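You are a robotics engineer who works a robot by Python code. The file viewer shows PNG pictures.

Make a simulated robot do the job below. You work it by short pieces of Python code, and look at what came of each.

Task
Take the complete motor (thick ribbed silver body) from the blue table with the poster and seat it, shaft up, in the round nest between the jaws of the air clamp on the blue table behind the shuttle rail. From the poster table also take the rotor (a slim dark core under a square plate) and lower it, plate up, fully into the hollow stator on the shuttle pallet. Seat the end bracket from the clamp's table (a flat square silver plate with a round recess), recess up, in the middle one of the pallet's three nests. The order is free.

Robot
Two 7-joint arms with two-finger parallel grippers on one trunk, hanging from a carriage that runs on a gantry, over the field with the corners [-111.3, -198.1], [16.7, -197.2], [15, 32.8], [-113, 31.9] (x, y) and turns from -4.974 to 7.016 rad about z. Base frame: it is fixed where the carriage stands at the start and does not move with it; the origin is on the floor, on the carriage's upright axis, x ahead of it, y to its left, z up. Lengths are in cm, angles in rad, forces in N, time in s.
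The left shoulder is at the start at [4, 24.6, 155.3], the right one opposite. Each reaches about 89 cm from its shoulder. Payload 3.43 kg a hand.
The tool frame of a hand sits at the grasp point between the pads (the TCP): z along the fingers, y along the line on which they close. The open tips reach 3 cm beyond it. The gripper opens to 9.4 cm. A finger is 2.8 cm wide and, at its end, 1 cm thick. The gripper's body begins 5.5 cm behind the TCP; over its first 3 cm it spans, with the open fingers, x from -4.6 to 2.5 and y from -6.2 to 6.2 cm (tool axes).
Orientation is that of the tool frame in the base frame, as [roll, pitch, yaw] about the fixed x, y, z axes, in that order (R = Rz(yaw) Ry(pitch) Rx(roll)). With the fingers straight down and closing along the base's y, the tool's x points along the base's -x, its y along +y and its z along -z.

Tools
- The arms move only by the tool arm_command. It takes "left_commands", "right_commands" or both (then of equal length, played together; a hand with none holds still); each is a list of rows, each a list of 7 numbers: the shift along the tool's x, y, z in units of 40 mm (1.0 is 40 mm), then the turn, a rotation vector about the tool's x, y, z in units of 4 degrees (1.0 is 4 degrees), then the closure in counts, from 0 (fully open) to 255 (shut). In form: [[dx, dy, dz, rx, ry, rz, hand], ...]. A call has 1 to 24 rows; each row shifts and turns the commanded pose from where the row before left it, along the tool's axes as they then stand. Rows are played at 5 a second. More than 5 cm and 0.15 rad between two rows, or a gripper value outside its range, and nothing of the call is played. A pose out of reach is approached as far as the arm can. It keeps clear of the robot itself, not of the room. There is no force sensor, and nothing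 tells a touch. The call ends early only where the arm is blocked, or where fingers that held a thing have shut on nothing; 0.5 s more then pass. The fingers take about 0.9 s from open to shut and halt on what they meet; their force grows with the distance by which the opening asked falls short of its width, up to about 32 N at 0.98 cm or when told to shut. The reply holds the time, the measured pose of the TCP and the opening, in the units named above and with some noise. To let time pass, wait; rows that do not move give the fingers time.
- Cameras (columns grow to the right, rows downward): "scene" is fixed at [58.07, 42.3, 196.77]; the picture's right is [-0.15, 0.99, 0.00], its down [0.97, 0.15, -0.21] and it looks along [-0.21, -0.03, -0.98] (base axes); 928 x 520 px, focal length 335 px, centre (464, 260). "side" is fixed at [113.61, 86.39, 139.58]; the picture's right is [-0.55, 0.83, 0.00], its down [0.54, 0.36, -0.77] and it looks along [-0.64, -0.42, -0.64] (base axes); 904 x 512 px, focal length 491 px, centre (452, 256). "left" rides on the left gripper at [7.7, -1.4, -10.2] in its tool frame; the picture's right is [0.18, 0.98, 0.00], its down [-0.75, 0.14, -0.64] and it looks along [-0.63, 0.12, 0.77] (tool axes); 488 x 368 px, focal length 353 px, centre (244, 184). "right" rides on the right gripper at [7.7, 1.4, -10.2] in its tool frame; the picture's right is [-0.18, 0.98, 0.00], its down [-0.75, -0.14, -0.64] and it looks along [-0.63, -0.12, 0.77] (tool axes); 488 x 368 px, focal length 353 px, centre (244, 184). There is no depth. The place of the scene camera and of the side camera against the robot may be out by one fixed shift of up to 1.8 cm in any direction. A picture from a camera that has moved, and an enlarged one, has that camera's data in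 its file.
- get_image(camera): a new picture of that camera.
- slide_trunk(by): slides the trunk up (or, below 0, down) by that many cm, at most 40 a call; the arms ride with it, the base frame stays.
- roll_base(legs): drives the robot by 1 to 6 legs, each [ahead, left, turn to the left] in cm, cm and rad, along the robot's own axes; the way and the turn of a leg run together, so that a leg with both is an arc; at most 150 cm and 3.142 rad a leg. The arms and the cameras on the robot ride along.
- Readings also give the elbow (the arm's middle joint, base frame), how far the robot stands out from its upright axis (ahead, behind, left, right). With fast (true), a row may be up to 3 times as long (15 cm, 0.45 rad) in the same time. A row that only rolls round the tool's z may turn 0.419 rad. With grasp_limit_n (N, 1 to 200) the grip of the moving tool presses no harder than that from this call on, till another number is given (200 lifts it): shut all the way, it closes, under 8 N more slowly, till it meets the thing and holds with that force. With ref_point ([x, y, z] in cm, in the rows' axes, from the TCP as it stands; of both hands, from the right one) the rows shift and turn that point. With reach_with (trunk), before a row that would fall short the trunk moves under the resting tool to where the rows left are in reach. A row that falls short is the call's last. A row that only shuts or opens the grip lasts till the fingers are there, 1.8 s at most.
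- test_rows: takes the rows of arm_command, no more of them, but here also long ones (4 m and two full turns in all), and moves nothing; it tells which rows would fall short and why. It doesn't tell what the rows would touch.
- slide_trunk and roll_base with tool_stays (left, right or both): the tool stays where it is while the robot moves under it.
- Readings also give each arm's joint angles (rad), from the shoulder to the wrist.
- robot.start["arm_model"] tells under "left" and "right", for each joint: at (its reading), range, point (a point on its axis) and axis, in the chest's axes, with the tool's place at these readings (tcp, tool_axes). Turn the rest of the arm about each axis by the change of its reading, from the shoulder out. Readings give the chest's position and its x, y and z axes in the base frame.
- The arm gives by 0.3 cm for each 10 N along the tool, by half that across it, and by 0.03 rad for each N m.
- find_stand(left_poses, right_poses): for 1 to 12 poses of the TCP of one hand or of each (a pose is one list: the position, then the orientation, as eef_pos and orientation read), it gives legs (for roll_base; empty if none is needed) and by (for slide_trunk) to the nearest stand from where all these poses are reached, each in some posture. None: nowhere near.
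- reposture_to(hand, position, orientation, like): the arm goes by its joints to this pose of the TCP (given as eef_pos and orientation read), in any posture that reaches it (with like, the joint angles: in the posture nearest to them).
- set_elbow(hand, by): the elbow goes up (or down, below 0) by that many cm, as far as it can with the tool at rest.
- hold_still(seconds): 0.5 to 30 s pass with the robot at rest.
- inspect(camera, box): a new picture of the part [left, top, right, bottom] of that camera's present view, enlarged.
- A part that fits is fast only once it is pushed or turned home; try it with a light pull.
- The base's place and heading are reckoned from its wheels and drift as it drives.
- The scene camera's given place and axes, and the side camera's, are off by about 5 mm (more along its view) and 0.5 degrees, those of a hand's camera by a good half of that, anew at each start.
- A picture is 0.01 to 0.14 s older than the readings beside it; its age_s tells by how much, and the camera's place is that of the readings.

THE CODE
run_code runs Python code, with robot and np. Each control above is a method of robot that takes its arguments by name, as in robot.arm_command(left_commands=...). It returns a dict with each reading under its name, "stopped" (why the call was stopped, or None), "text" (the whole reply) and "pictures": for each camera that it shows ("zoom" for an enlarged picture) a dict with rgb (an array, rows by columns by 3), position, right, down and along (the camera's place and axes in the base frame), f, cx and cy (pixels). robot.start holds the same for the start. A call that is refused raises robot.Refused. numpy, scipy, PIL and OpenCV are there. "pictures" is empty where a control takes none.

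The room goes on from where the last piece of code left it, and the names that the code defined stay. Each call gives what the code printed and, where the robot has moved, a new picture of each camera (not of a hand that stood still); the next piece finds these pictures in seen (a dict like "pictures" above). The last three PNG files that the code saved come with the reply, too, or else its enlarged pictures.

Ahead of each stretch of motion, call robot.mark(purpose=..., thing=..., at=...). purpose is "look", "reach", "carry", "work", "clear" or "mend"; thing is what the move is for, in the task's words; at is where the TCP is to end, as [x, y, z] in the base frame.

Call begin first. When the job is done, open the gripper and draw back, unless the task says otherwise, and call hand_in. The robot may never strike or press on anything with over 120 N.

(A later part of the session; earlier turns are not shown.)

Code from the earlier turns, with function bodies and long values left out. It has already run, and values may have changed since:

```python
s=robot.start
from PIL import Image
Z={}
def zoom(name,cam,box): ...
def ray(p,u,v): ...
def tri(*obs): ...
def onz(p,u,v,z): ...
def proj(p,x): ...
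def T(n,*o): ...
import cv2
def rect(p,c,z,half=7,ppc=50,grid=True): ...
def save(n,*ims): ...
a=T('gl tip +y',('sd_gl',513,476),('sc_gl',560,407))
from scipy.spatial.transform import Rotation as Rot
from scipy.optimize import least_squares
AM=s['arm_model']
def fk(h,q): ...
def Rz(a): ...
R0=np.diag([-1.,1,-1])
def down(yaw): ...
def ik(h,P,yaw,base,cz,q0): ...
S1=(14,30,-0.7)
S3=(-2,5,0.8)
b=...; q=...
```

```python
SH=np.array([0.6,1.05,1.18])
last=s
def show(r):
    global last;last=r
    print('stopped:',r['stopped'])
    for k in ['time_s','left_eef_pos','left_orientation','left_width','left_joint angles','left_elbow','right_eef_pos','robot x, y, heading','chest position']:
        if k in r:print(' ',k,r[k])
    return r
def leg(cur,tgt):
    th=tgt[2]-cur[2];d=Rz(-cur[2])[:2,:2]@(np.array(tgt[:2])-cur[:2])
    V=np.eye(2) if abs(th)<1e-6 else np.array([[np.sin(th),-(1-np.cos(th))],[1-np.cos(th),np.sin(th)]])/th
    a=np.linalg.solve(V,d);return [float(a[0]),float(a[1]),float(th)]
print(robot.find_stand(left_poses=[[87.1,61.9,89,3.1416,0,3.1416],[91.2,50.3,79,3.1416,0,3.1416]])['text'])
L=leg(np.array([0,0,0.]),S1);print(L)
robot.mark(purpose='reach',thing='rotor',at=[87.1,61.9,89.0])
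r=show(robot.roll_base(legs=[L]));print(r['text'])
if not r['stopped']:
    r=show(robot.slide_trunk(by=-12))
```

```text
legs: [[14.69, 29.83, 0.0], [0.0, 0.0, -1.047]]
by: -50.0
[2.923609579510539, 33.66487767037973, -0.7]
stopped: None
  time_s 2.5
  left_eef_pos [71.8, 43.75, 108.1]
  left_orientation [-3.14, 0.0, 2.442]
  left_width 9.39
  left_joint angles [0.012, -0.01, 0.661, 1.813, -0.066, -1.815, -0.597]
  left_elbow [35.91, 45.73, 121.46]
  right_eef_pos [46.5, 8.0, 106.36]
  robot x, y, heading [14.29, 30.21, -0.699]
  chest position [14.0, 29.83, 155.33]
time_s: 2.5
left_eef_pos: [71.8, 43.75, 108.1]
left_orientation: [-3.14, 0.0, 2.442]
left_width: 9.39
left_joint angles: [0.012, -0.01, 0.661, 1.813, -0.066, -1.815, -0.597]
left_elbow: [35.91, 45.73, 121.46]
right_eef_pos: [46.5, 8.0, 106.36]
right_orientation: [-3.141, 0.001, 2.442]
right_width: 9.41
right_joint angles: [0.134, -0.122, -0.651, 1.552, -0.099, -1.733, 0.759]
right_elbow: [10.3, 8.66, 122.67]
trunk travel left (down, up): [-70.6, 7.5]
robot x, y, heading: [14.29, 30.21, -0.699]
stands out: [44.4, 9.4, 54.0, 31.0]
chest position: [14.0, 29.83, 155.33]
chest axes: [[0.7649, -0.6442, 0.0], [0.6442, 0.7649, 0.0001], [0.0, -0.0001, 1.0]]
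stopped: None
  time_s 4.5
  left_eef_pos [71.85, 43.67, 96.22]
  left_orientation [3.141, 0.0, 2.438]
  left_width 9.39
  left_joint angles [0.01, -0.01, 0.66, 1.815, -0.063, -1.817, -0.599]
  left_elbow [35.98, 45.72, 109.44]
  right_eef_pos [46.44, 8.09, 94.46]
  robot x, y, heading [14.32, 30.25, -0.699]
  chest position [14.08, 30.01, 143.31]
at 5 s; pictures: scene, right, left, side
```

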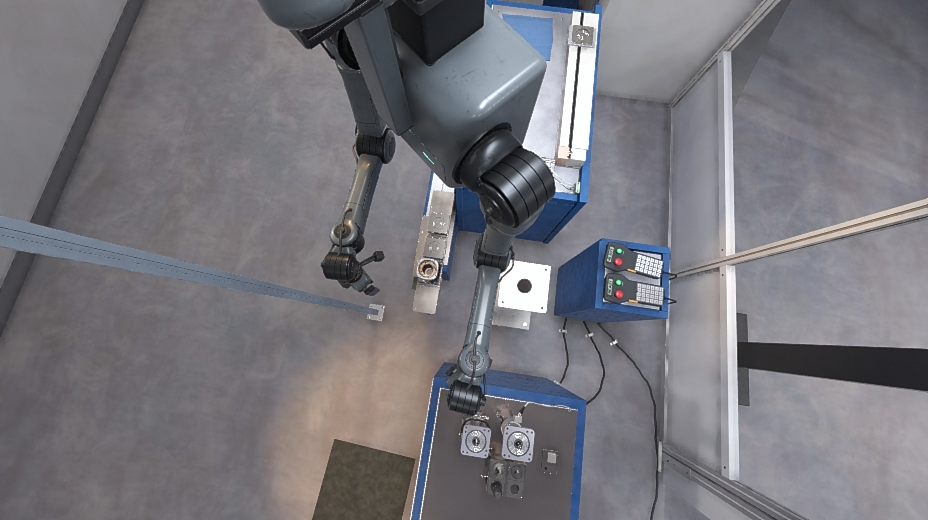

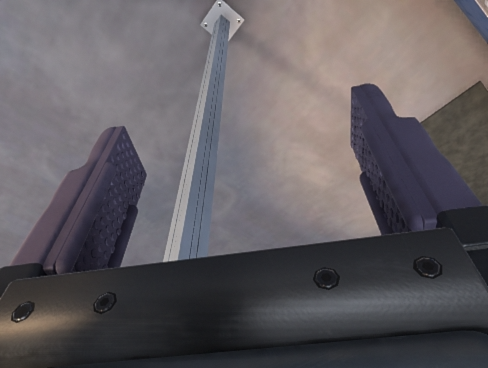

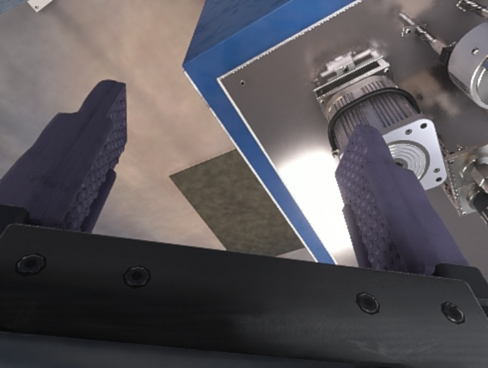

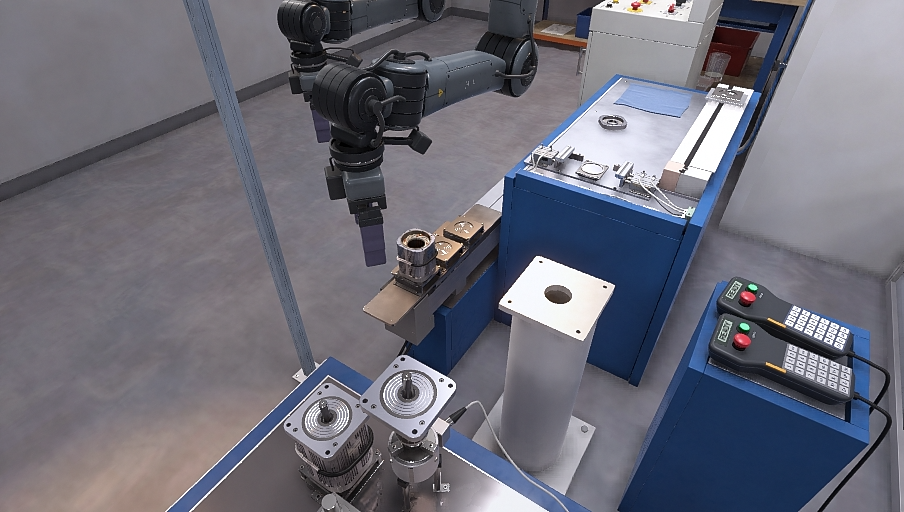

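```python
r=robot.get_image(camera='left');print(r.keys());print(r['text'])
zoom('L1','left',[290,0,488,200])
zoom('sd_g1','side',[310,150,420,275])
```

```text
dict_keys(['stopped', 'text', 'taken', 'pictures'])
taken
L1 (368, 488, 3) 649.6 39.0 338.6
sd_g1 (512, 904, 3) 2009.8 808.4 434.2
at 5 s; pictures: L1.png, sd_g1.png
```

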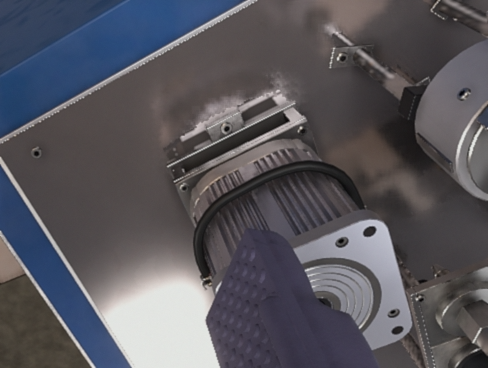

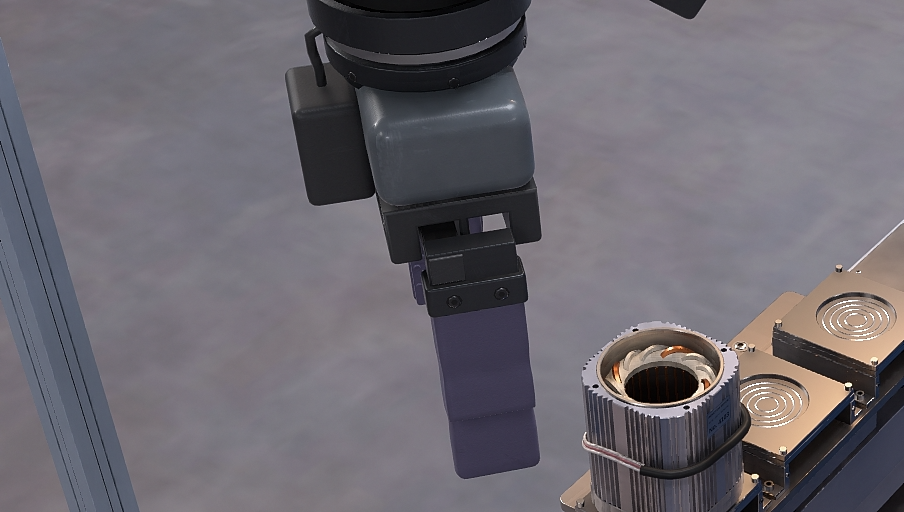

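```python
print(onz('L1',370,231,77.78)-[88.2,54.97,78.96], onz('L1',398,330,77.78)-[95.45,55.01,78.96])
print(onz('L1',302,129,66.19)-[87.8,55.37,67.37])
def Rof(o):return Rot.from_euler('xyz',o).as_matrix()
Pm=np.array(last['left_eef_pos']);Rm=Rof(last['left_orientation'])
print(proj('sd_g1',[Pm+SH+Rm@np.array([x,6.22,-4.91]) for x in(-.75,.75)]),'vs (454,302),(501,294)')
from scipy.interpolate import BSpline
def curve(pts,n=400):
    pts=np.array(pts,float);k=min(2,len(pts)-1);m=len(pts)
    t=np.r_[np.zeros(k),np.linspace(0,1,m-k+1),np.ones(k)]
    c=BSpline(t,pts,k)(np.linspace(0,1,n));return c
def plan(P0,Ra,via,Rb,hand,vmax=4.4,acc=1.3,rot=(0,1),n=None,vend=None,vstart=None):
    c=curve([P0]+list(via));sl=np.r_[0,np.cumsum(np.linalg.norm(np.diff(c,axis=0),axis=1))];Ls=sl[-1]
    rv=Rot.from_matrix(Ra.T@Rb).as_rotvec()
    for N in ([n] if n else range(1,80)):
        i=np.arange(N);v=np.minimum(vmax,np.minimum((vstart or acc)+acc*i,(vend or acc)+acc*(N-1-i)))
        if v.sum()<Ls and not n:continue
        u=np.cumsum(v)/v.sum();w=np.clip((u-rot[0])/(rot[1]-rot[0]),0,1);w=.5*w+.5*w*w*(3-2*w)
        if n or np.max(np.diff(np.r_[0,w]))*np.linalg.norm(rv)<.14:break
    rows=[];P=np.array(P0,float);R=Ra;tr=[]
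    for j in range(N):
        Pn=np.array([np.interp(u[j]*Ls,sl,c[:,a]) for a in range(3)]);Rn=Ra@Rot.from_rotvec(rv*w[j]).as_matrix()
        h=hand(u[j]) if callable(hand) else hand
        rows.append([float(x) for x in np.r_[R.T@(Pn-P)/4,np.degrees(Rot.from_matrix(R.T@Rn).as_rotvec())/4,h]]);P,R=Pn,Rn;tr.append(P)
    return rows,np.array(tr)
CP=np.array([71.83,43.71,96.17]);CR=down(-0.701)
rowsL,tr=plan(CP,CR,[(84,59,96.2),(87.15,61.93,96),(87.15,61.93,92.6)],down(0.008),0,vmax=3.6);print(len(rowsL),tr)
RP=np.array([46.47,8.05,94.4]);park=np.r_[(Rz(-.7)@[27,-31,0])[:2]+[14,30],96.4];print(park)
rowsR,tr=plan(RP,down(-.7),[(32,-5,95.5),park],down(-1.35),0,n=len(rowsL),vmax=3.6);print(np.abs(rowsR).max(0))
print(robot.test_rows(left_commands=rowsL,right_commands=rowsR)['text'])
```

```text
[-0.32 -1.2  -1.18] [-0.11 -1.2  -1.18]
[-0.44 -1.3  -1.18]
[[460.86 295.25]
 [508.25 287.49]] vs (454,302),(501,294)
10 [[72.55 44.62 96.17]
 [74.   46.44 96.17]
 [76.01 48.95 96.18]
 [78.03 51.46 96.18]
 [80.06 53.96 96.17]
 [82.09 56.45 96.16]
 [84.16 58.91 96.14]
 [86.35 61.18 95.77]
 [87.09 61.88 93.76]
 [87.15 61.93 92.6 ]]
[ 14.68 -11.1   96.4 ]
[0.17 1.14 0.06 0.   0.   1.41 0.  ]
every row is in reach
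at 5 s; pictures: scene, side
```

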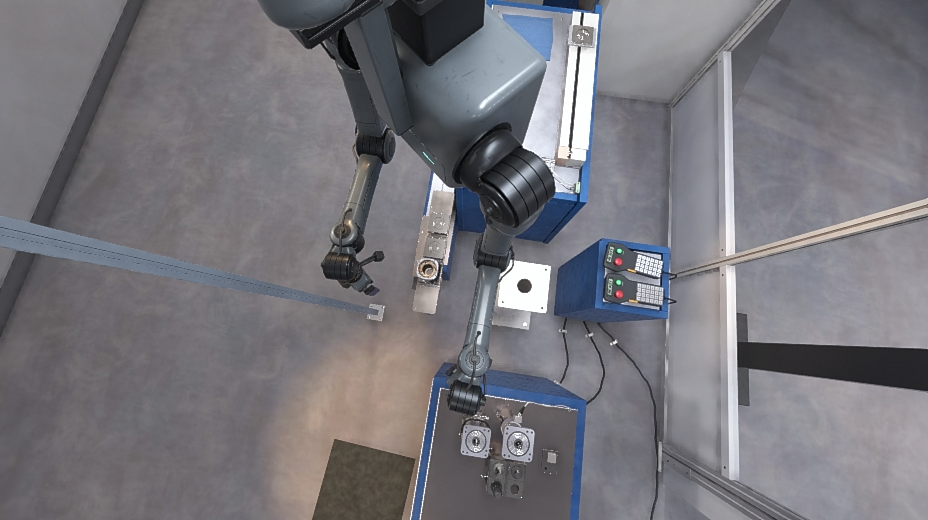

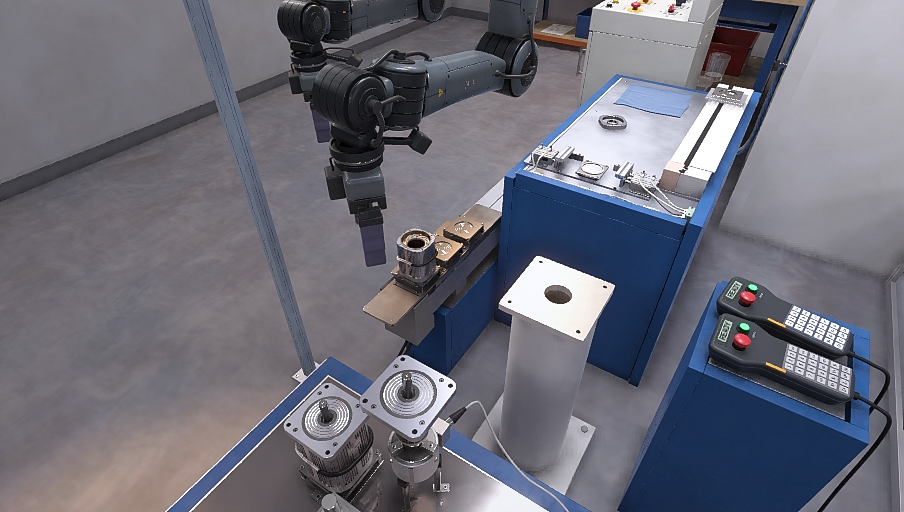

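```python
tgt=np.array([87.25,61.85,92.6]);Rt=down(0.008)
rowsL,tr=plan(CP,CR,[(84,59,96.2),(tgt[0],tgt[1],96),tgt],Rt,0,vmax=3.6)
rowsR,_=plan(RP,down(-.7),[(32,-5,95.5),park],down(-1.35),0,n=len(rowsL),vmax=3.6)
robot.mark(purpose='reach',thing='rotor',at=[87.25,61.85,89.0])
r=show(robot.arm_command(left_commands=rowsL,right_commands=rowsR));CP,CR=tgt,Rt
print(r['right_elbow'],r['right_joint angles'])
Z['L2']=robot.get_image(camera='left')['pictures']['left']
zoom('L2a','left',[90,30,260,200])
zoom('L2b','left',[220,30,390,200])
zoom('sd_g2','side',[340,270,480,450])
```

```text
stopped: None
  time_s 7.1
  left_eef_pos [87.14, 61.88, 92.68]
  left_orientation [-3.142, 0.003, -3.135]
  left_width 9.39
  left_joint angles [0.34, 0.442, 0.89, 0.986, 0.129, -1.534, -0.387]
  left_elbow [52.44, 51.56, 116.1]
  right_eef_pos [14.66, -11.04, 96.23]
  robot x, y, heading [14.32, 30.25, -0.699]
  chest position [14.07, 30.01, 143.27]
[-6.29, 17.93, 111.62] [-0.449, -0.096, 0.218, 2.218, 0.075, -1.763, 0.333]
L2a (368, 488, 3) 764.3 393.4 333.4
L2b (368, 488, 3) 764.3 112.0 333.4
sd_g2 (512, 904, 3) 1395.7 571.5 -39.8
at 7 s; pictures: scene, right, left, side, L2a.png, L2b.png, sd_g2.png
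```

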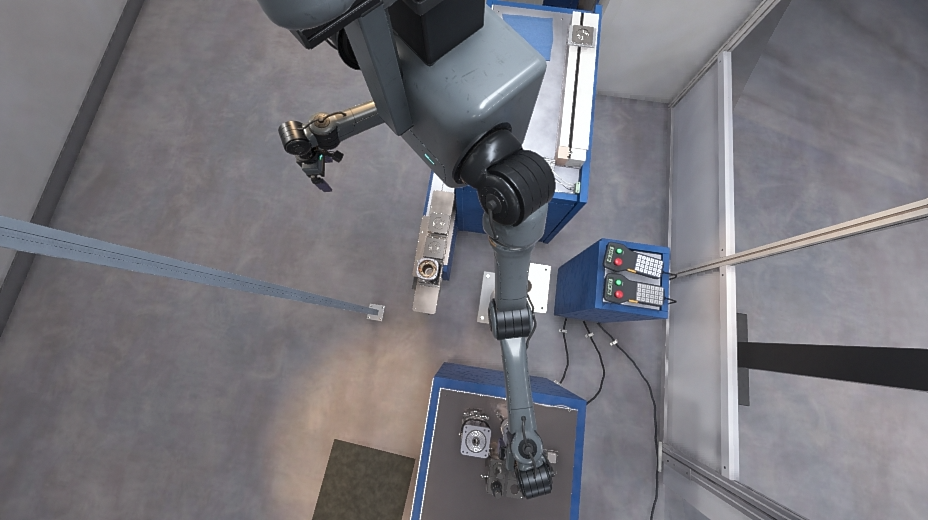

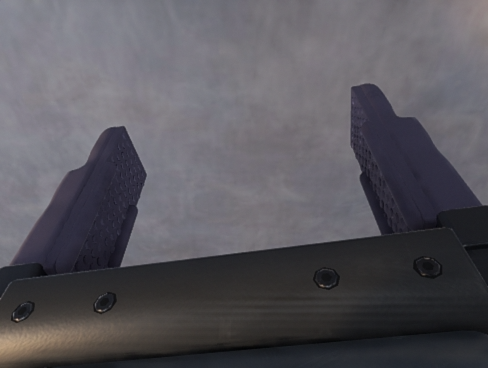

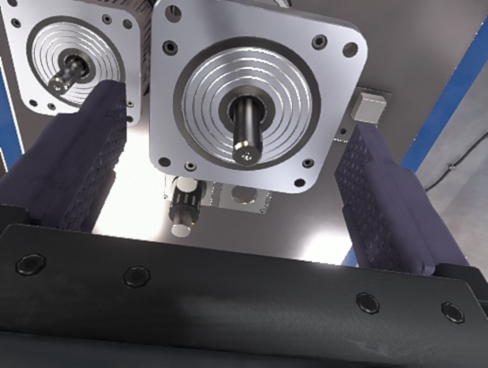

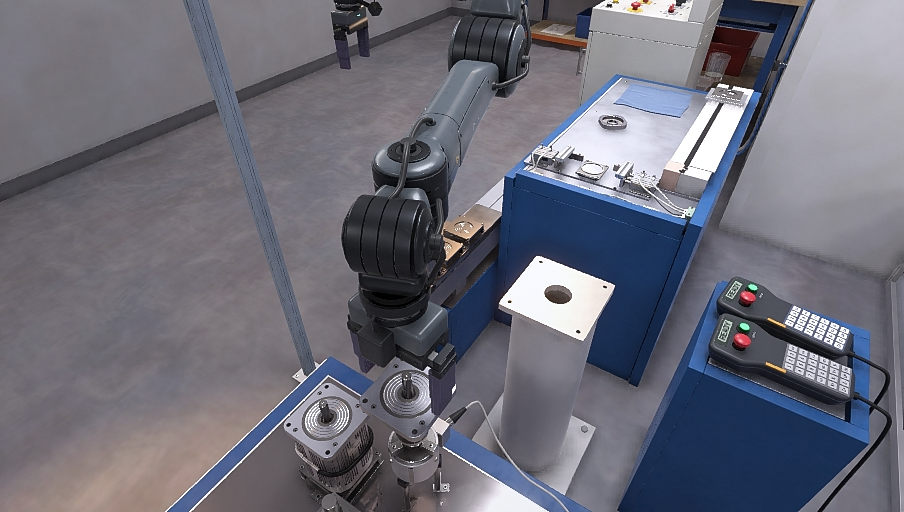

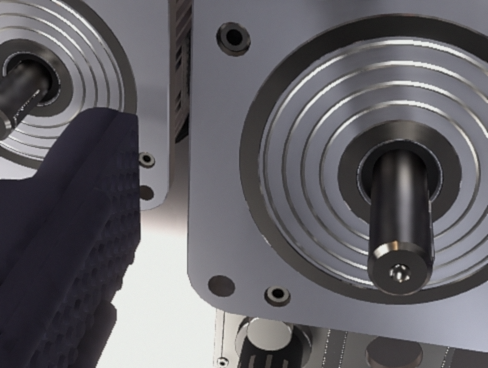

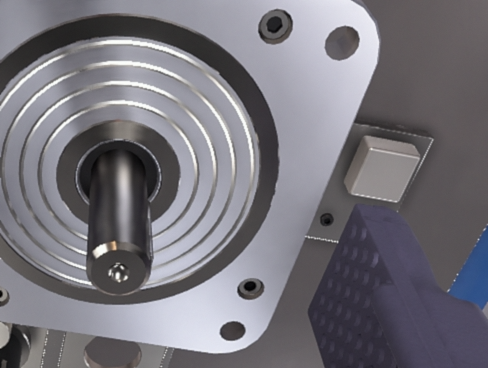

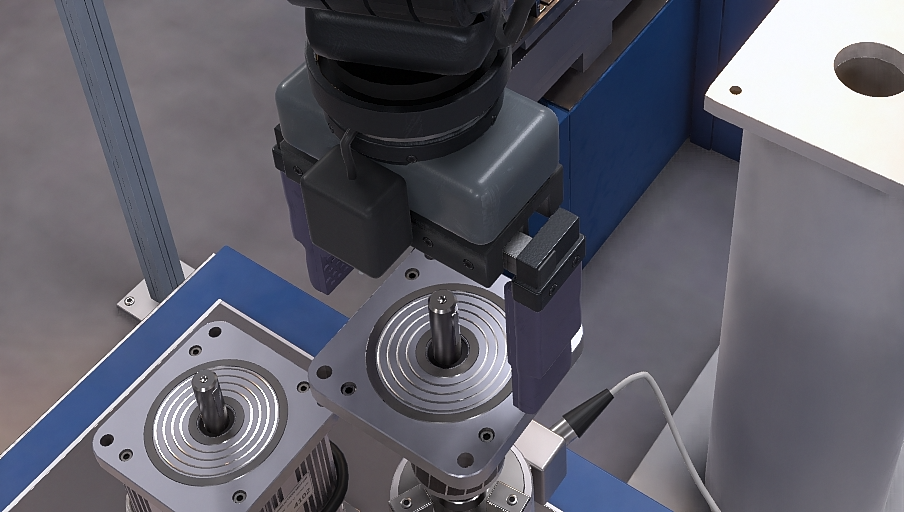

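```python
zoom('ft_l','left',[90,70,170,160])
zoom('ft_r','left',[315,110,395,200])
zoom('L2c','left',[130,0,390,200])
```

```text
ft_l (368, 488, 3) 1443.6 710.1 466.1
ft_r (368, 488, 3) 1443.6 -209.9 302.6
L2c (368, 488, 3) 649.6 214.6 338.6
at 7 s; pictures: ft_l.png, ft_r.png, L2c.png
```

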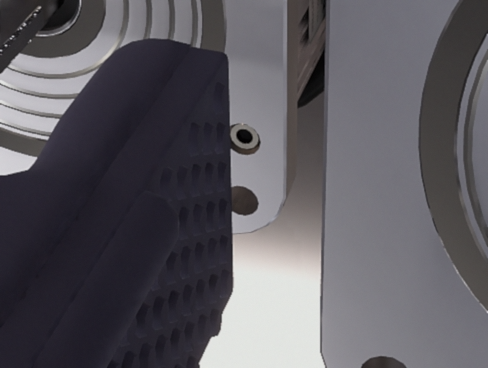

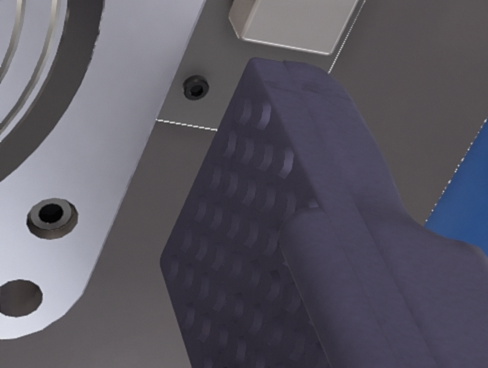

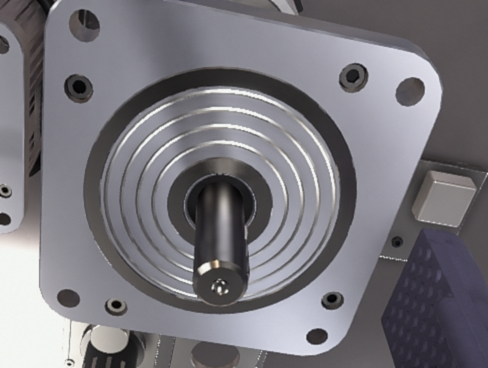

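```python
def nrm(nm,u,v):
    p=Z[nm];return np.array([(u-p['cx'])/p['f'],(v-p['cy'])/p['f']])
al=np.array([-0.6315,0.118,0.7664]);al/=np.linalg.norm(al);ri=np.array([al[1],-al[0],0]);ri/=np.linalg.norm(ri);dn=np.cross(al,ri)
HC0=(np.array([7.7,-1.44,-10.2]),np.stack([ri,dn,al],1));print(HC0)
def pj(C,X):
    d=(np.atleast_2d(X)-C[0])@C[1];return d[:,:2]/d[:,2:]
def pert(C,x):return (C[0]+x[:3],Rot.from_rotvec(x[3:6]).as_matrix()@C[1])
tips=np.array([nrm('ft_l',228,53),nrm('ft_l',233,290),nrm('ft_r',252,57),nrm('ft_r',160,262)])
scr=np.array([nrm('L2',30.5,264.5),nrm('L2',136.5,276.5),nrm('L2',368,302.5),nrm('L2',454,312.5)])
def tp(C,n,z):
    d=C[1]@np.r_[n,1];return C[0]+d*(z-C[0][2])/d[2]
print([tp(HC0,n,3.0) for n in tips])
def f(x):
    C=pert(HC0,x);w,y1,y2,zs,xs,zt=x[6:]
    e=[(pj(C,[[w,-4.7,zt],[-w,-4.7,zt],[w,4.7,zt],[-w,4.7,zt]])-tips).ravel()*353/.5,(pj(C,[[xs,-y2,zs],[xs,-y1,zs],[xs,y1,zs],[xs,y2,zs]])-scr).ravel()*353/.7,x[:3]/.25,x[3:6]/.005,[(w-1.4)/.2,(zt-3)/.05,(xs-2.45)/.1]]
    return np.concatenate(e)
sol=least_squares(f,np.r_[np.zeros(6),1.4,2,4,-6.5,2.5,3]);print(sol.x,np.degrees(sol.x[3:6]),sol.fun)
HC=pert(HC0,sol.x)
def pnp(C,obs,model,x0,tilt=False,w=353):
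    def g(x):
        R=Rot.from_rotvec([x[4],x[5],0]).as_matrix()@Rz(x[3]) if tilt else Rz(x[3])
        return (pj(C,np.array(model)@R.T+x[:3])-obs).ravel()*w
    r=least_squares(g,np.r_[x0,0,0] if tilt else x0);return r.x,r.fun
h=3.645
PL=[[h,-h,0],[h,h,0],[-h,h,0],[-h,-h,0],[0,0,-3.5]]
obs=np.array([nrm('L2c',84,25),nrm('L2c',411,91),nrm('L2c',317,336.5),nrm('L2c',68,298),nrm('L2c',219.5,287)])
for C in (HC0,HC):
    for t in (False,True):
        x,e=pnp(C,obs,PL,[0,0,4.7,0],t);print(x[:3],np.degrees(x[3:]),e)
Pm=np.array(last['left_eef_pos']);Rm=Rof(last['left_orientation'])
print(onz('sd_g2',329,295,92.63-3+1.18)-[87.68,62.98,0],onz('sd_g2',513,404,92.63-3+1.18)-[87.68,62.98,0])
```

```text
(array([  7.7 ,  -1.44, -10.2 ]), array([[ 0.18, -0.75, -0.63],
       [ 0.98,  0.14,  0.12],
       [ 0.  , -0.64,  0.77]]))
[array([ 1.07, -4.92,  3.  ]), array([-1.68, -4.94,  3.  ]), array([1.  , 4.72, 3.  ]), array([-1.78,  4.72,  3.  ])]
[ 0.13  0.19  0.3   0.    0.   -0.    1.35  2.13  3.88 -6.24  2.42  2.99] [ 0.28  0.06 -0.2 ] [-0.29  0.27  0.2   0.52 -0.   -0.31 -0.14 -0.62 -0.26 -0.32  0.42 -0.13  0.43  0.43 -0.4   0.06  0.51  0.74  1.2   0.97  0.22 -0.7  -0.27 -0.24
 -0.35]
[-0.14  0.16  4.55] [0.36] [-0.12 -0.1  -0.25  0.08 -0.15 -0.15 -0.25  0.25  0.64 -0.05]
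[-0.14  0.16  4.55] [ 0.26 -0.41  0.1 ] [-0.12 -0.11 -0.08  0.17  0.1  -0.01  0.05 -0.02  0.08 -0.03]
[0.01 0.3  4.86] [0.09] [-0.07 -0.12 -0.19  0.12  0.03  0.07 -0.08  0.18  0.29 -0.18]
[0.01 0.3  4.86] [ 0.06 -0.13  0.16] [-0.12 -0.11 -0.08  0.17  0.1  -0.01  0.05 -0.02  0.08 -0.03]
[ 1.56 -5.09 90.81] [ 1.49  4.4  90.81]
at 7 s; pictures: none, as the robot has not moved
```

```python
def rows_to(pts,hands,Rs=None):
    global CP,CR
    rows=[];P,R=CP.copy(),CR
    for i,(Pn,h) in enumerate(zip(pts,hands)):
        Pn=np.array(Pn,float);Rn=R if Rs is None else Rs[i]
        rows.append([float(x) for x in np.r_[R.T@(Pn-P)/4,np.degrees(Rot.from_matrix(R.T@Rn).as_rotvec())/4,h]]);P,R=Pn,Rn
    CP,CR=P,R;return rows
x,y=87.25,62.16
rows=rows_to([(x,y-.04,92.0),(x,y,91.3),(x,y,90.4),(x,y,89.5),(x,y,89.0),(x,y,89.0)],[0,0,0,0,0,255])
robot.mark(purpose='reach',thing='rotor',at=[x,y,89.0])
r=show(robot.arm_command(left_commands=rows))
zoom('L3','left',[100,10,420,260])
zoom('sd_g3','side',[340,310,480,490])
```

```text
stopped: None
  time_s 9.4
  left_eef_pos [87.39, 62.14, 89.08]
  left_orientation [-3.14, 0.001, -3.135]
  left_width 8.94
  left_joint angles [0.374, 0.471, 0.899, 0.815, 0.112, -1.407, -0.386]
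  left_elbow [53.57, 51.94, 116.97]
  right_eef_pos [14.69, -11.03, 96.21]
  robot x, y, heading [14.32, 30.25, -0.699]
  chest position [14.07, 30.01, 143.27]
L3 (368, 488, 3) 519.7 220.4 256.1
sd_g3 (512, 904, 3) 1395.7 571.5 -153.6
at 9 s; pictures: scene, left, side, L3.png, sd_g3.png
```

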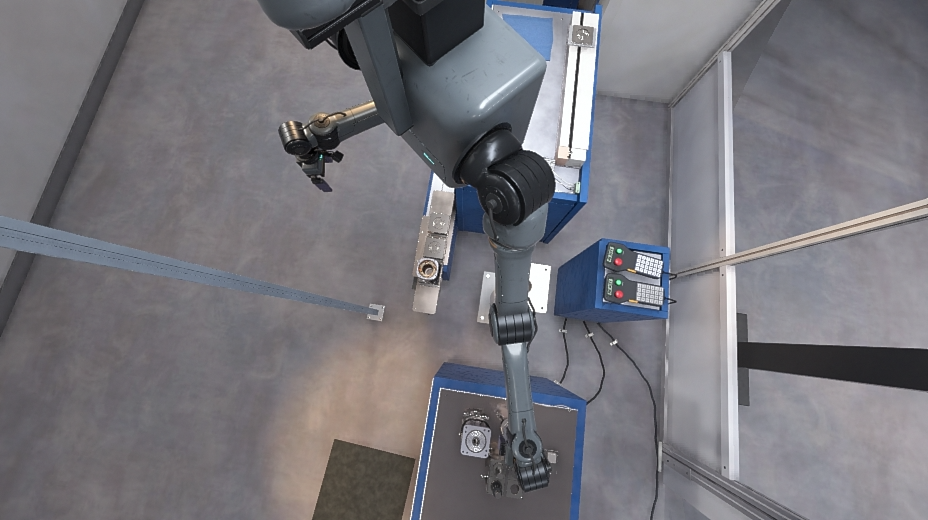

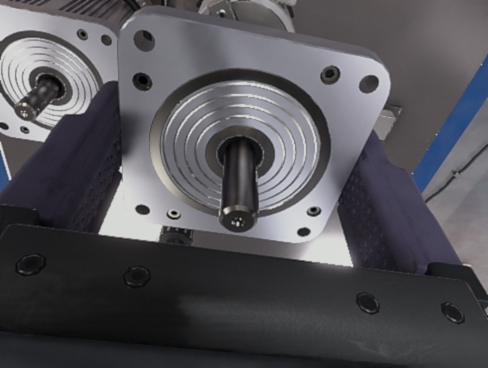

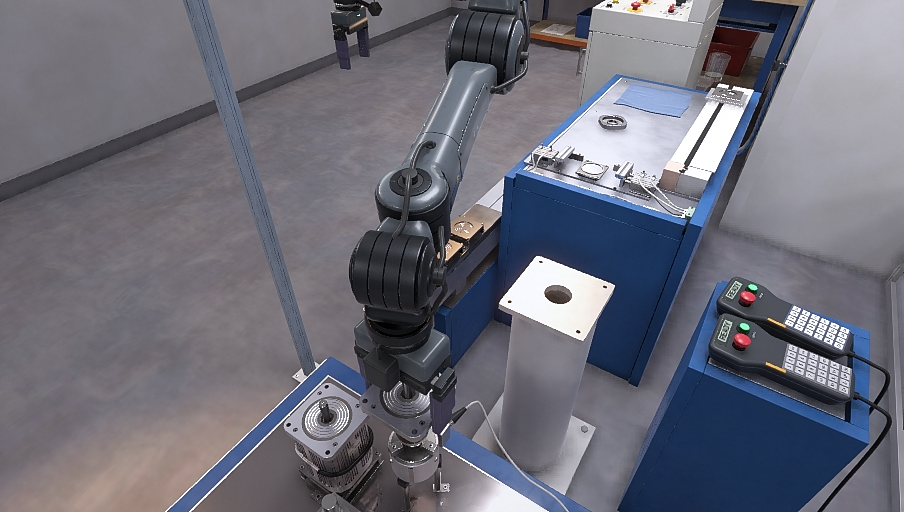

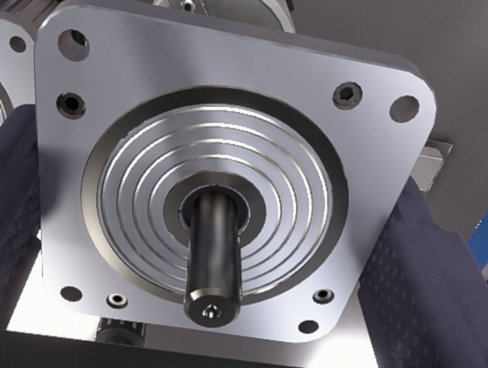

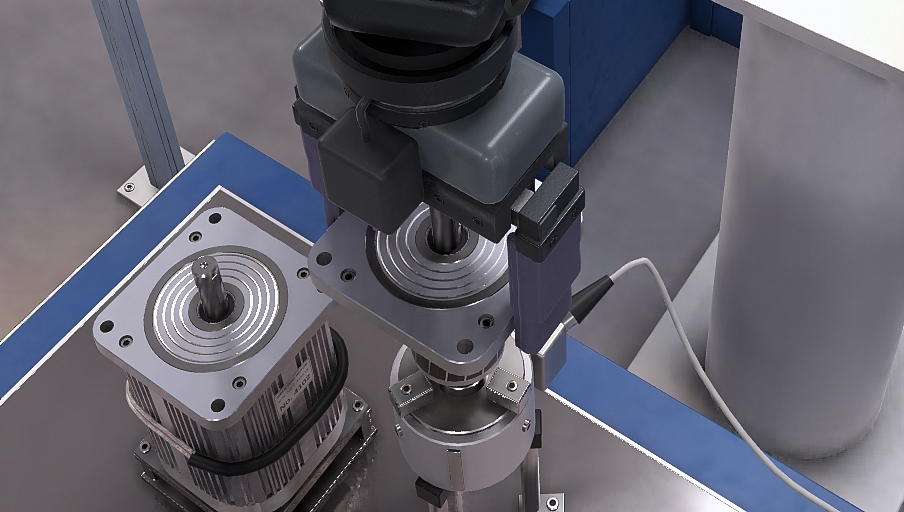

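```python
obs=np.array([nrm('L3',74,44.5),nrm('L3',404,108.5),nrm('L3',308.5,326.5),nrm('L3',71.5,293.5),nrm('L3',211.5,311)])
x,e=pnp(HC,obs,PL,[0,0,1.2,0],True);print(x[:3],np.degrees(x[3:]),e)
T('sensor',('sc_m2',597,155),('sd_r2',536,240))
tgt=np.array([35.15,22.6,91.0]);Rt=down(0.010)
rows,tr=plan(CP,CR,[(87.25,62.16,93),(87.25,62.16,96.3),(80,57,96.5),(48,32,94),tgt],Rt,255,vmax=4.3,acc=0.7);print(len(rows),tr)
t=robot.test_rows(left_commands=rows)['text'];print(t)
if t.startswith('every'):
    robot.mark(purpose='carry',thing='rotor',at=[35.15,22.6,62.2])
    r=show(robot.arm_command(left_commands=rows));CP,CR=tgt,Rt
    zoom('L4','left',[100,10,420,260])
    zoom('sd_g4','side',[360,40,470,170])
```

```text
[0.11 0.01 1.17] [ 0.01 -0.31 -0.09] [-0.11  0.16  0.14  0.03 -0.03  0.06 -0.07 -0.07  0.04 -0.17]
sensor [83.47 64.55 77.37] [0.06, 0.06]
22 [[87.25 62.16 89.7 ]
 [87.25 62.16 91.09]
 [87.25 62.16 93.18]
 [86.69 61.76 95.71]
 [83.93 59.8  96.39]
 [80.57 57.31 96.35]
 [77.17 54.72 96.18]
 [73.78 52.11 95.97]
 [70.4  49.49 95.73]
 [67.02 46.86 95.48]
 [63.65 44.23 95.22]
 [60.28 41.61 94.93]
 [56.91 38.99 94.59]
 [53.53 36.39 94.2 ]
 [50.14 33.81 93.76]
 [46.75 31.24 93.25]
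 [43.44 28.74 92.7 ]
 [40.68 26.68 92.18]
 [38.47 25.04 91.73]
 [36.81 23.82 91.38]
 [35.7  23.   91.13]
 [35.15 22.6  91.  ]]
left hand would fall short: row 15, 16, 17, 18, 19, 20, 22 (row 15: joint 5, 7 at its end (1 is at the shoulder); short by 2.2 cm and 0.0 rad; another posture of the arm reaches the last pose; with reach_with the robot looks for a place from which the rows are in reach)
at 9 s; pictures: scene, side
```

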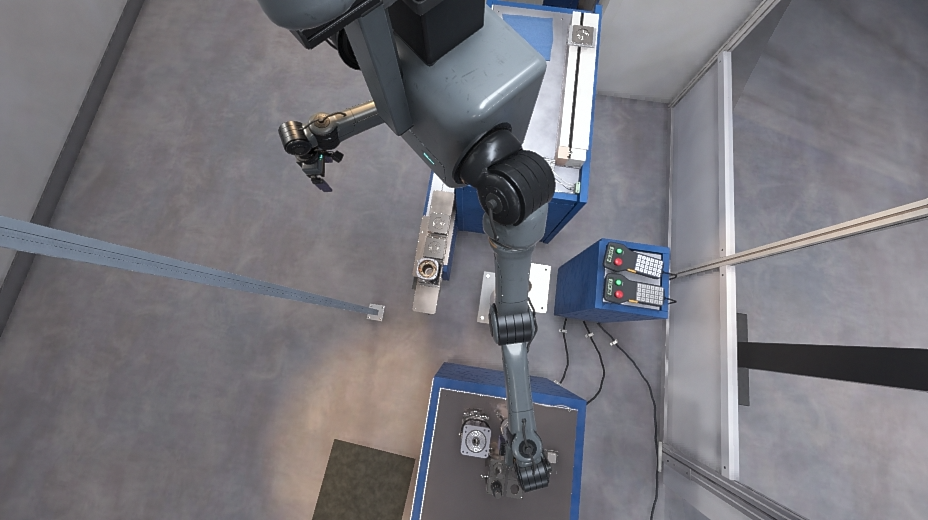

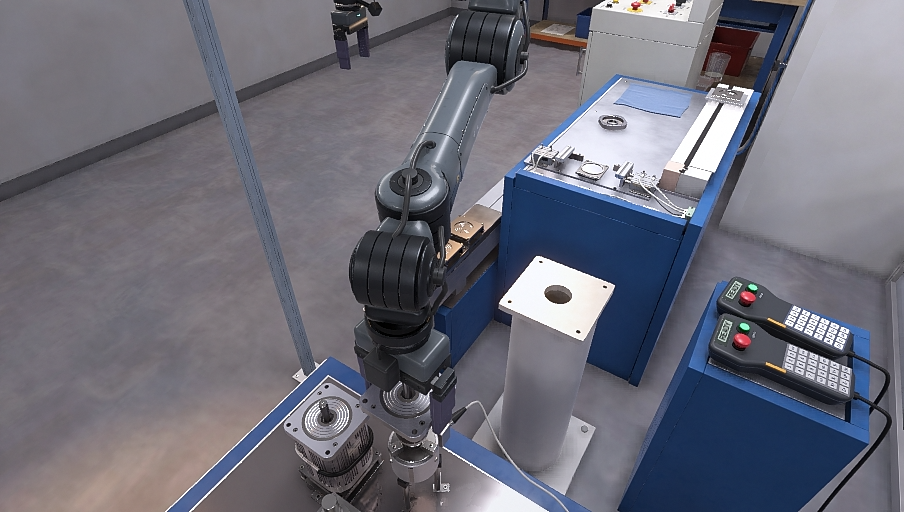

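```python
for via,zt in [([(80,55,96.5),(56,26,93)],91),([(82,55,96.5),(62,22,93)],91),([(80,57,96.5),(50,30,85)],77),([(80,55,96.5),(56,25,85)],77),([(80,55,96.5),(56,25,88)],83),([(82,55,96.5),(62,18,90)],89)]:
    tg=np.array([35.15,22.6,zt])
    rows,tr=plan(CP,CR,[(87.25,62.16,93),(87.25,62.16,96.3)]+via+[tg],Rt,255,vmax=4.6,acc=0.8)
    print(via,zt,len(rows),robot.test_rows(left_commands=rows[:24])['text'])
```

```text
[(80, 55, 96.5), (56, 26, 93)] 91 21 every row is in reach
[(82, 55, 96.5), (62, 22, 93)] 91 22 every row is in reach
[(80, 57, 96.5), (50, 30, 85)] 77 22 every row is in reach
[(80, 55, 96.5), (56, 25, 85)] 77 22 every row is in reach
[(80, 55, 96.5), (56, 25, 88)] 83 22 every row is in reach
[(82, 55, 96.5), (62, 18, 90)] 89 22 every row is in reach
at 9 s; pictures: scene, side
```

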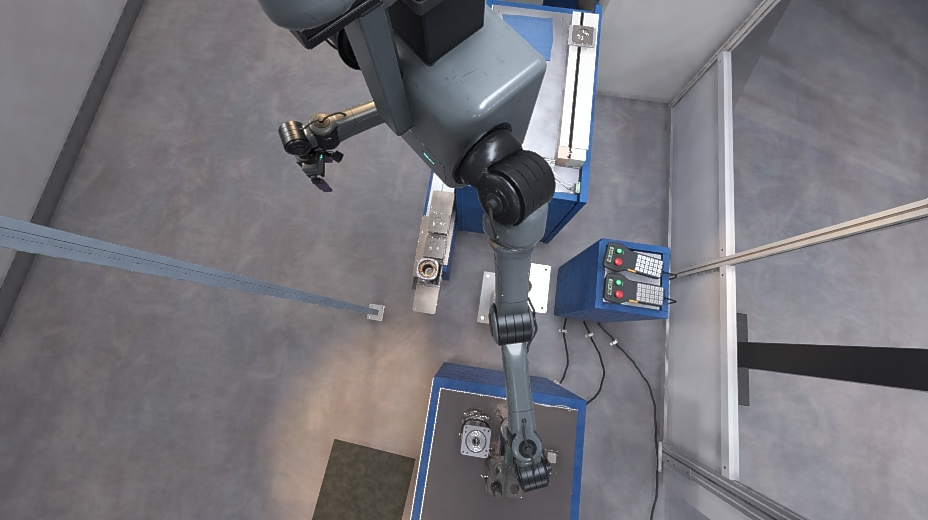

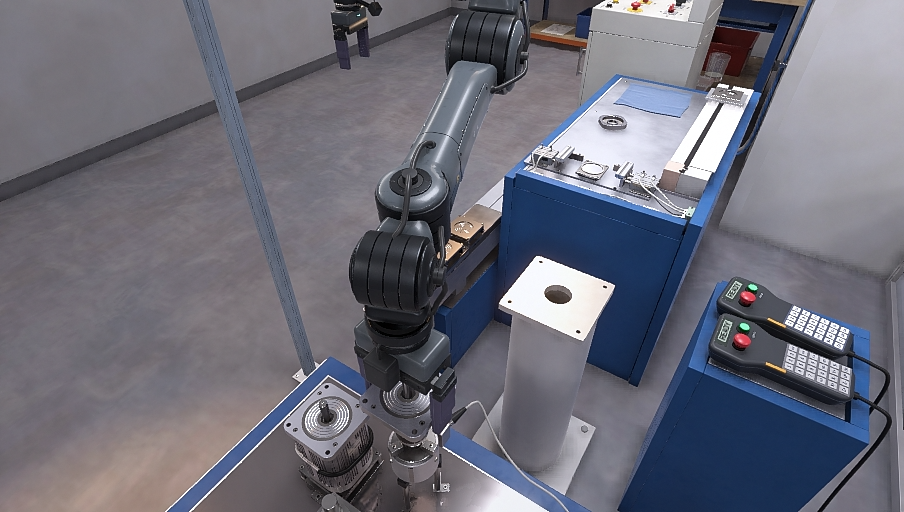

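```python
tgt=np.array([35.15,22.6,89.0])
rows,tr=plan(CP,CR,[(87.25,62.16,93),(87.25,62.16,96.3),(80,55,96.5),(57,25,92),tgt],Rt,255,vmax=4.4,acc=0.7)
t=robot.test_rows(left_commands=rows)['text'];print(len(rows),t)
if t.startswith('every'):
    robot.mark(purpose='carry',thing='rotor',at=[35.15,22.6,62.2])
    r=show(robot.arm_command(left_commands=rows));CP,CR=tgt,Rt
    zoom('L4','left',[100,10,420,260])
    zoom('sd_g4','side',[360,60,470,190])
```

```text
23 every row is in reach
stopped: None
  time_s 15.1
  left_eef_pos [35.2, 22.57, 88.98]
  left_orientation [-3.142, 0.001, -3.133]
  left_width 8.94
  left_joint angles [-0.363, 0.284, -0.623, 2.018, -0.323, -1.559, 1.707]
  left_elbow [30.79, 58.25, 111.5]
  right_eef_pos [14.63, -11.0, 96.2]
  robot x, y, heading [14.32, 30.25, -0.699]
  chest position [14.09, 30.21, 143.16]
L4 (368, 488, 3) 519.7 220.4 256.1
sd_g4 (512, 904, 3) 1932.5 597.7 771.9
at 15 s; pictures: scene, left, side, L4.png, sd_g4.png
```

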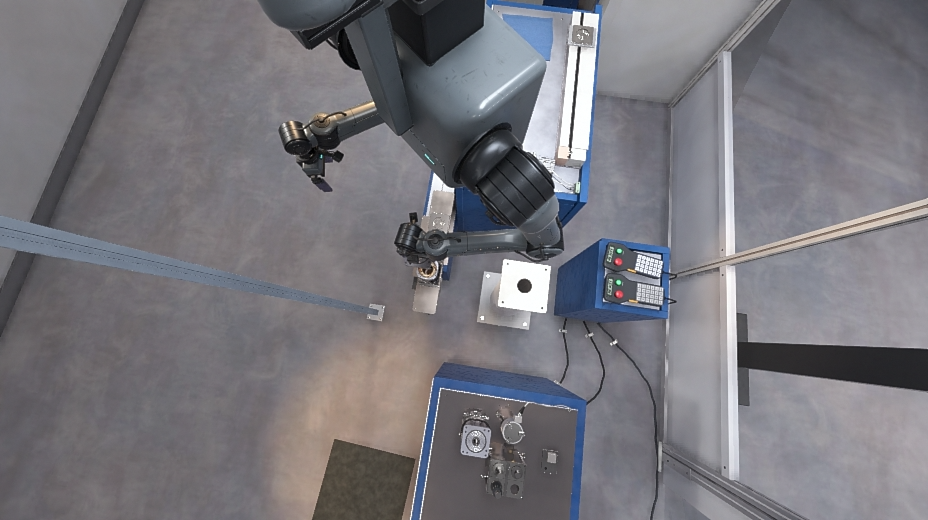

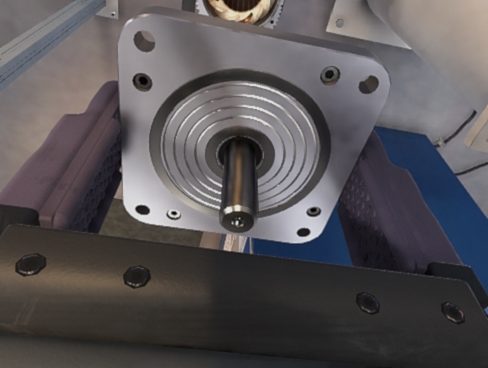

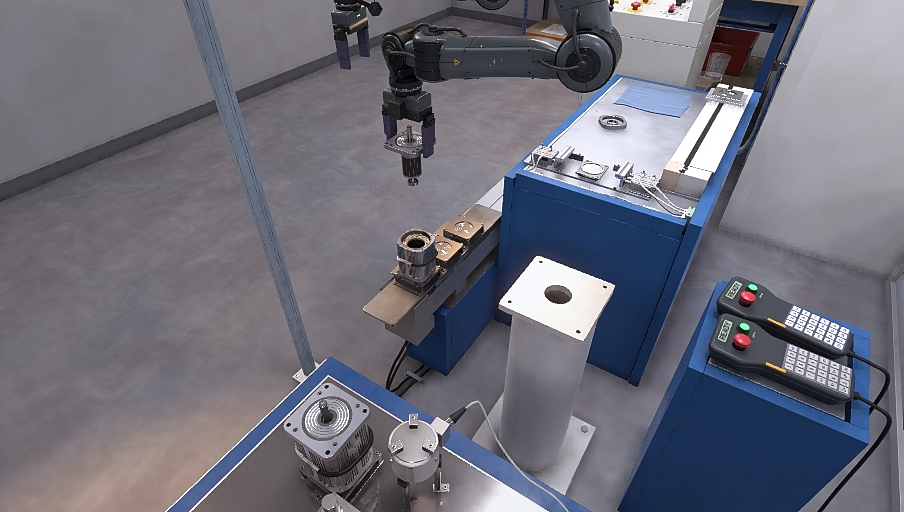

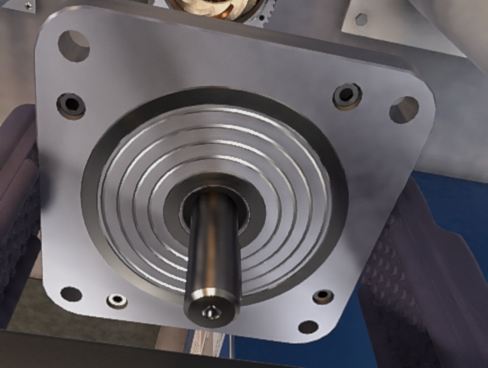

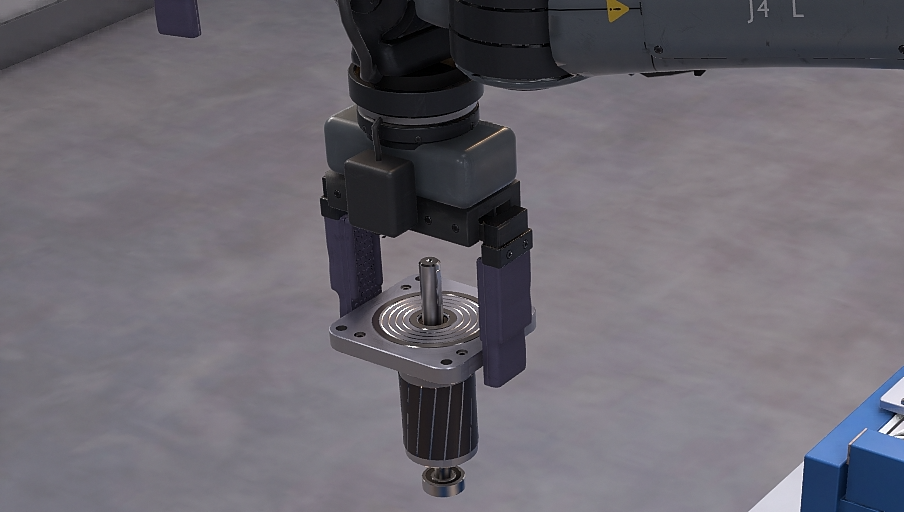

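```python
def onaxis(p,u,v,xy):
    if isinstance(p,str):p=Z[p]
    o,d=ray(p,u,v);t=((np.array(xy)-o[:2])@d[:2])/(d[:2]@d[:2]);return o+d*t
print(onaxis('sd_g4',429.5,261,[35.56,23.43]),onaxis('sd_g4',443.5,486,[35.56,23.43]))
robot.mark(purpose='carry',thing='rotor',at=[35.15,22.6,62.2])
r=show(robot.slide_trunk(by=-15));CP=CP+[0,0,-15]
zoom('L5','left',[100,10,420,260])
zoom('sd_g5','side',[375,170,460,260])
zoom('sc_g5','scene',[400,240,456,292])
```

```text
[35.59 23.39 92.57] [35.57 23.41 78.14]
stopped: None
  time_s 17.5
  left_eef_pos [35.18, 22.68, 73.96]
  left_orientation [-3.142, 0.001, -3.135]
  left_width 8.94
  left_joint angles [-0.363, 0.278, -0.611, 2.014, -0.368, -1.557, 1.74]
  left_elbow [30.68, 58.15, 96.5]
  right_eef_pos [14.65, -11.02, 81.3]
  robot x, y, heading [14.32, 30.25, -0.699]
  chest position [14.02, 29.93, 128.21]
L5 (368, 488, 3) 519.7 220.4 256.1
sd_g5 (512, 904, 3) 2791.4 648.3 489.2
sc_g5 (520, 928, 3) 3346.8 824.0 200.0
at 17 s; pictures: scene, right, left, side, L5.png, sd_g5.png, sc_g5.png
```

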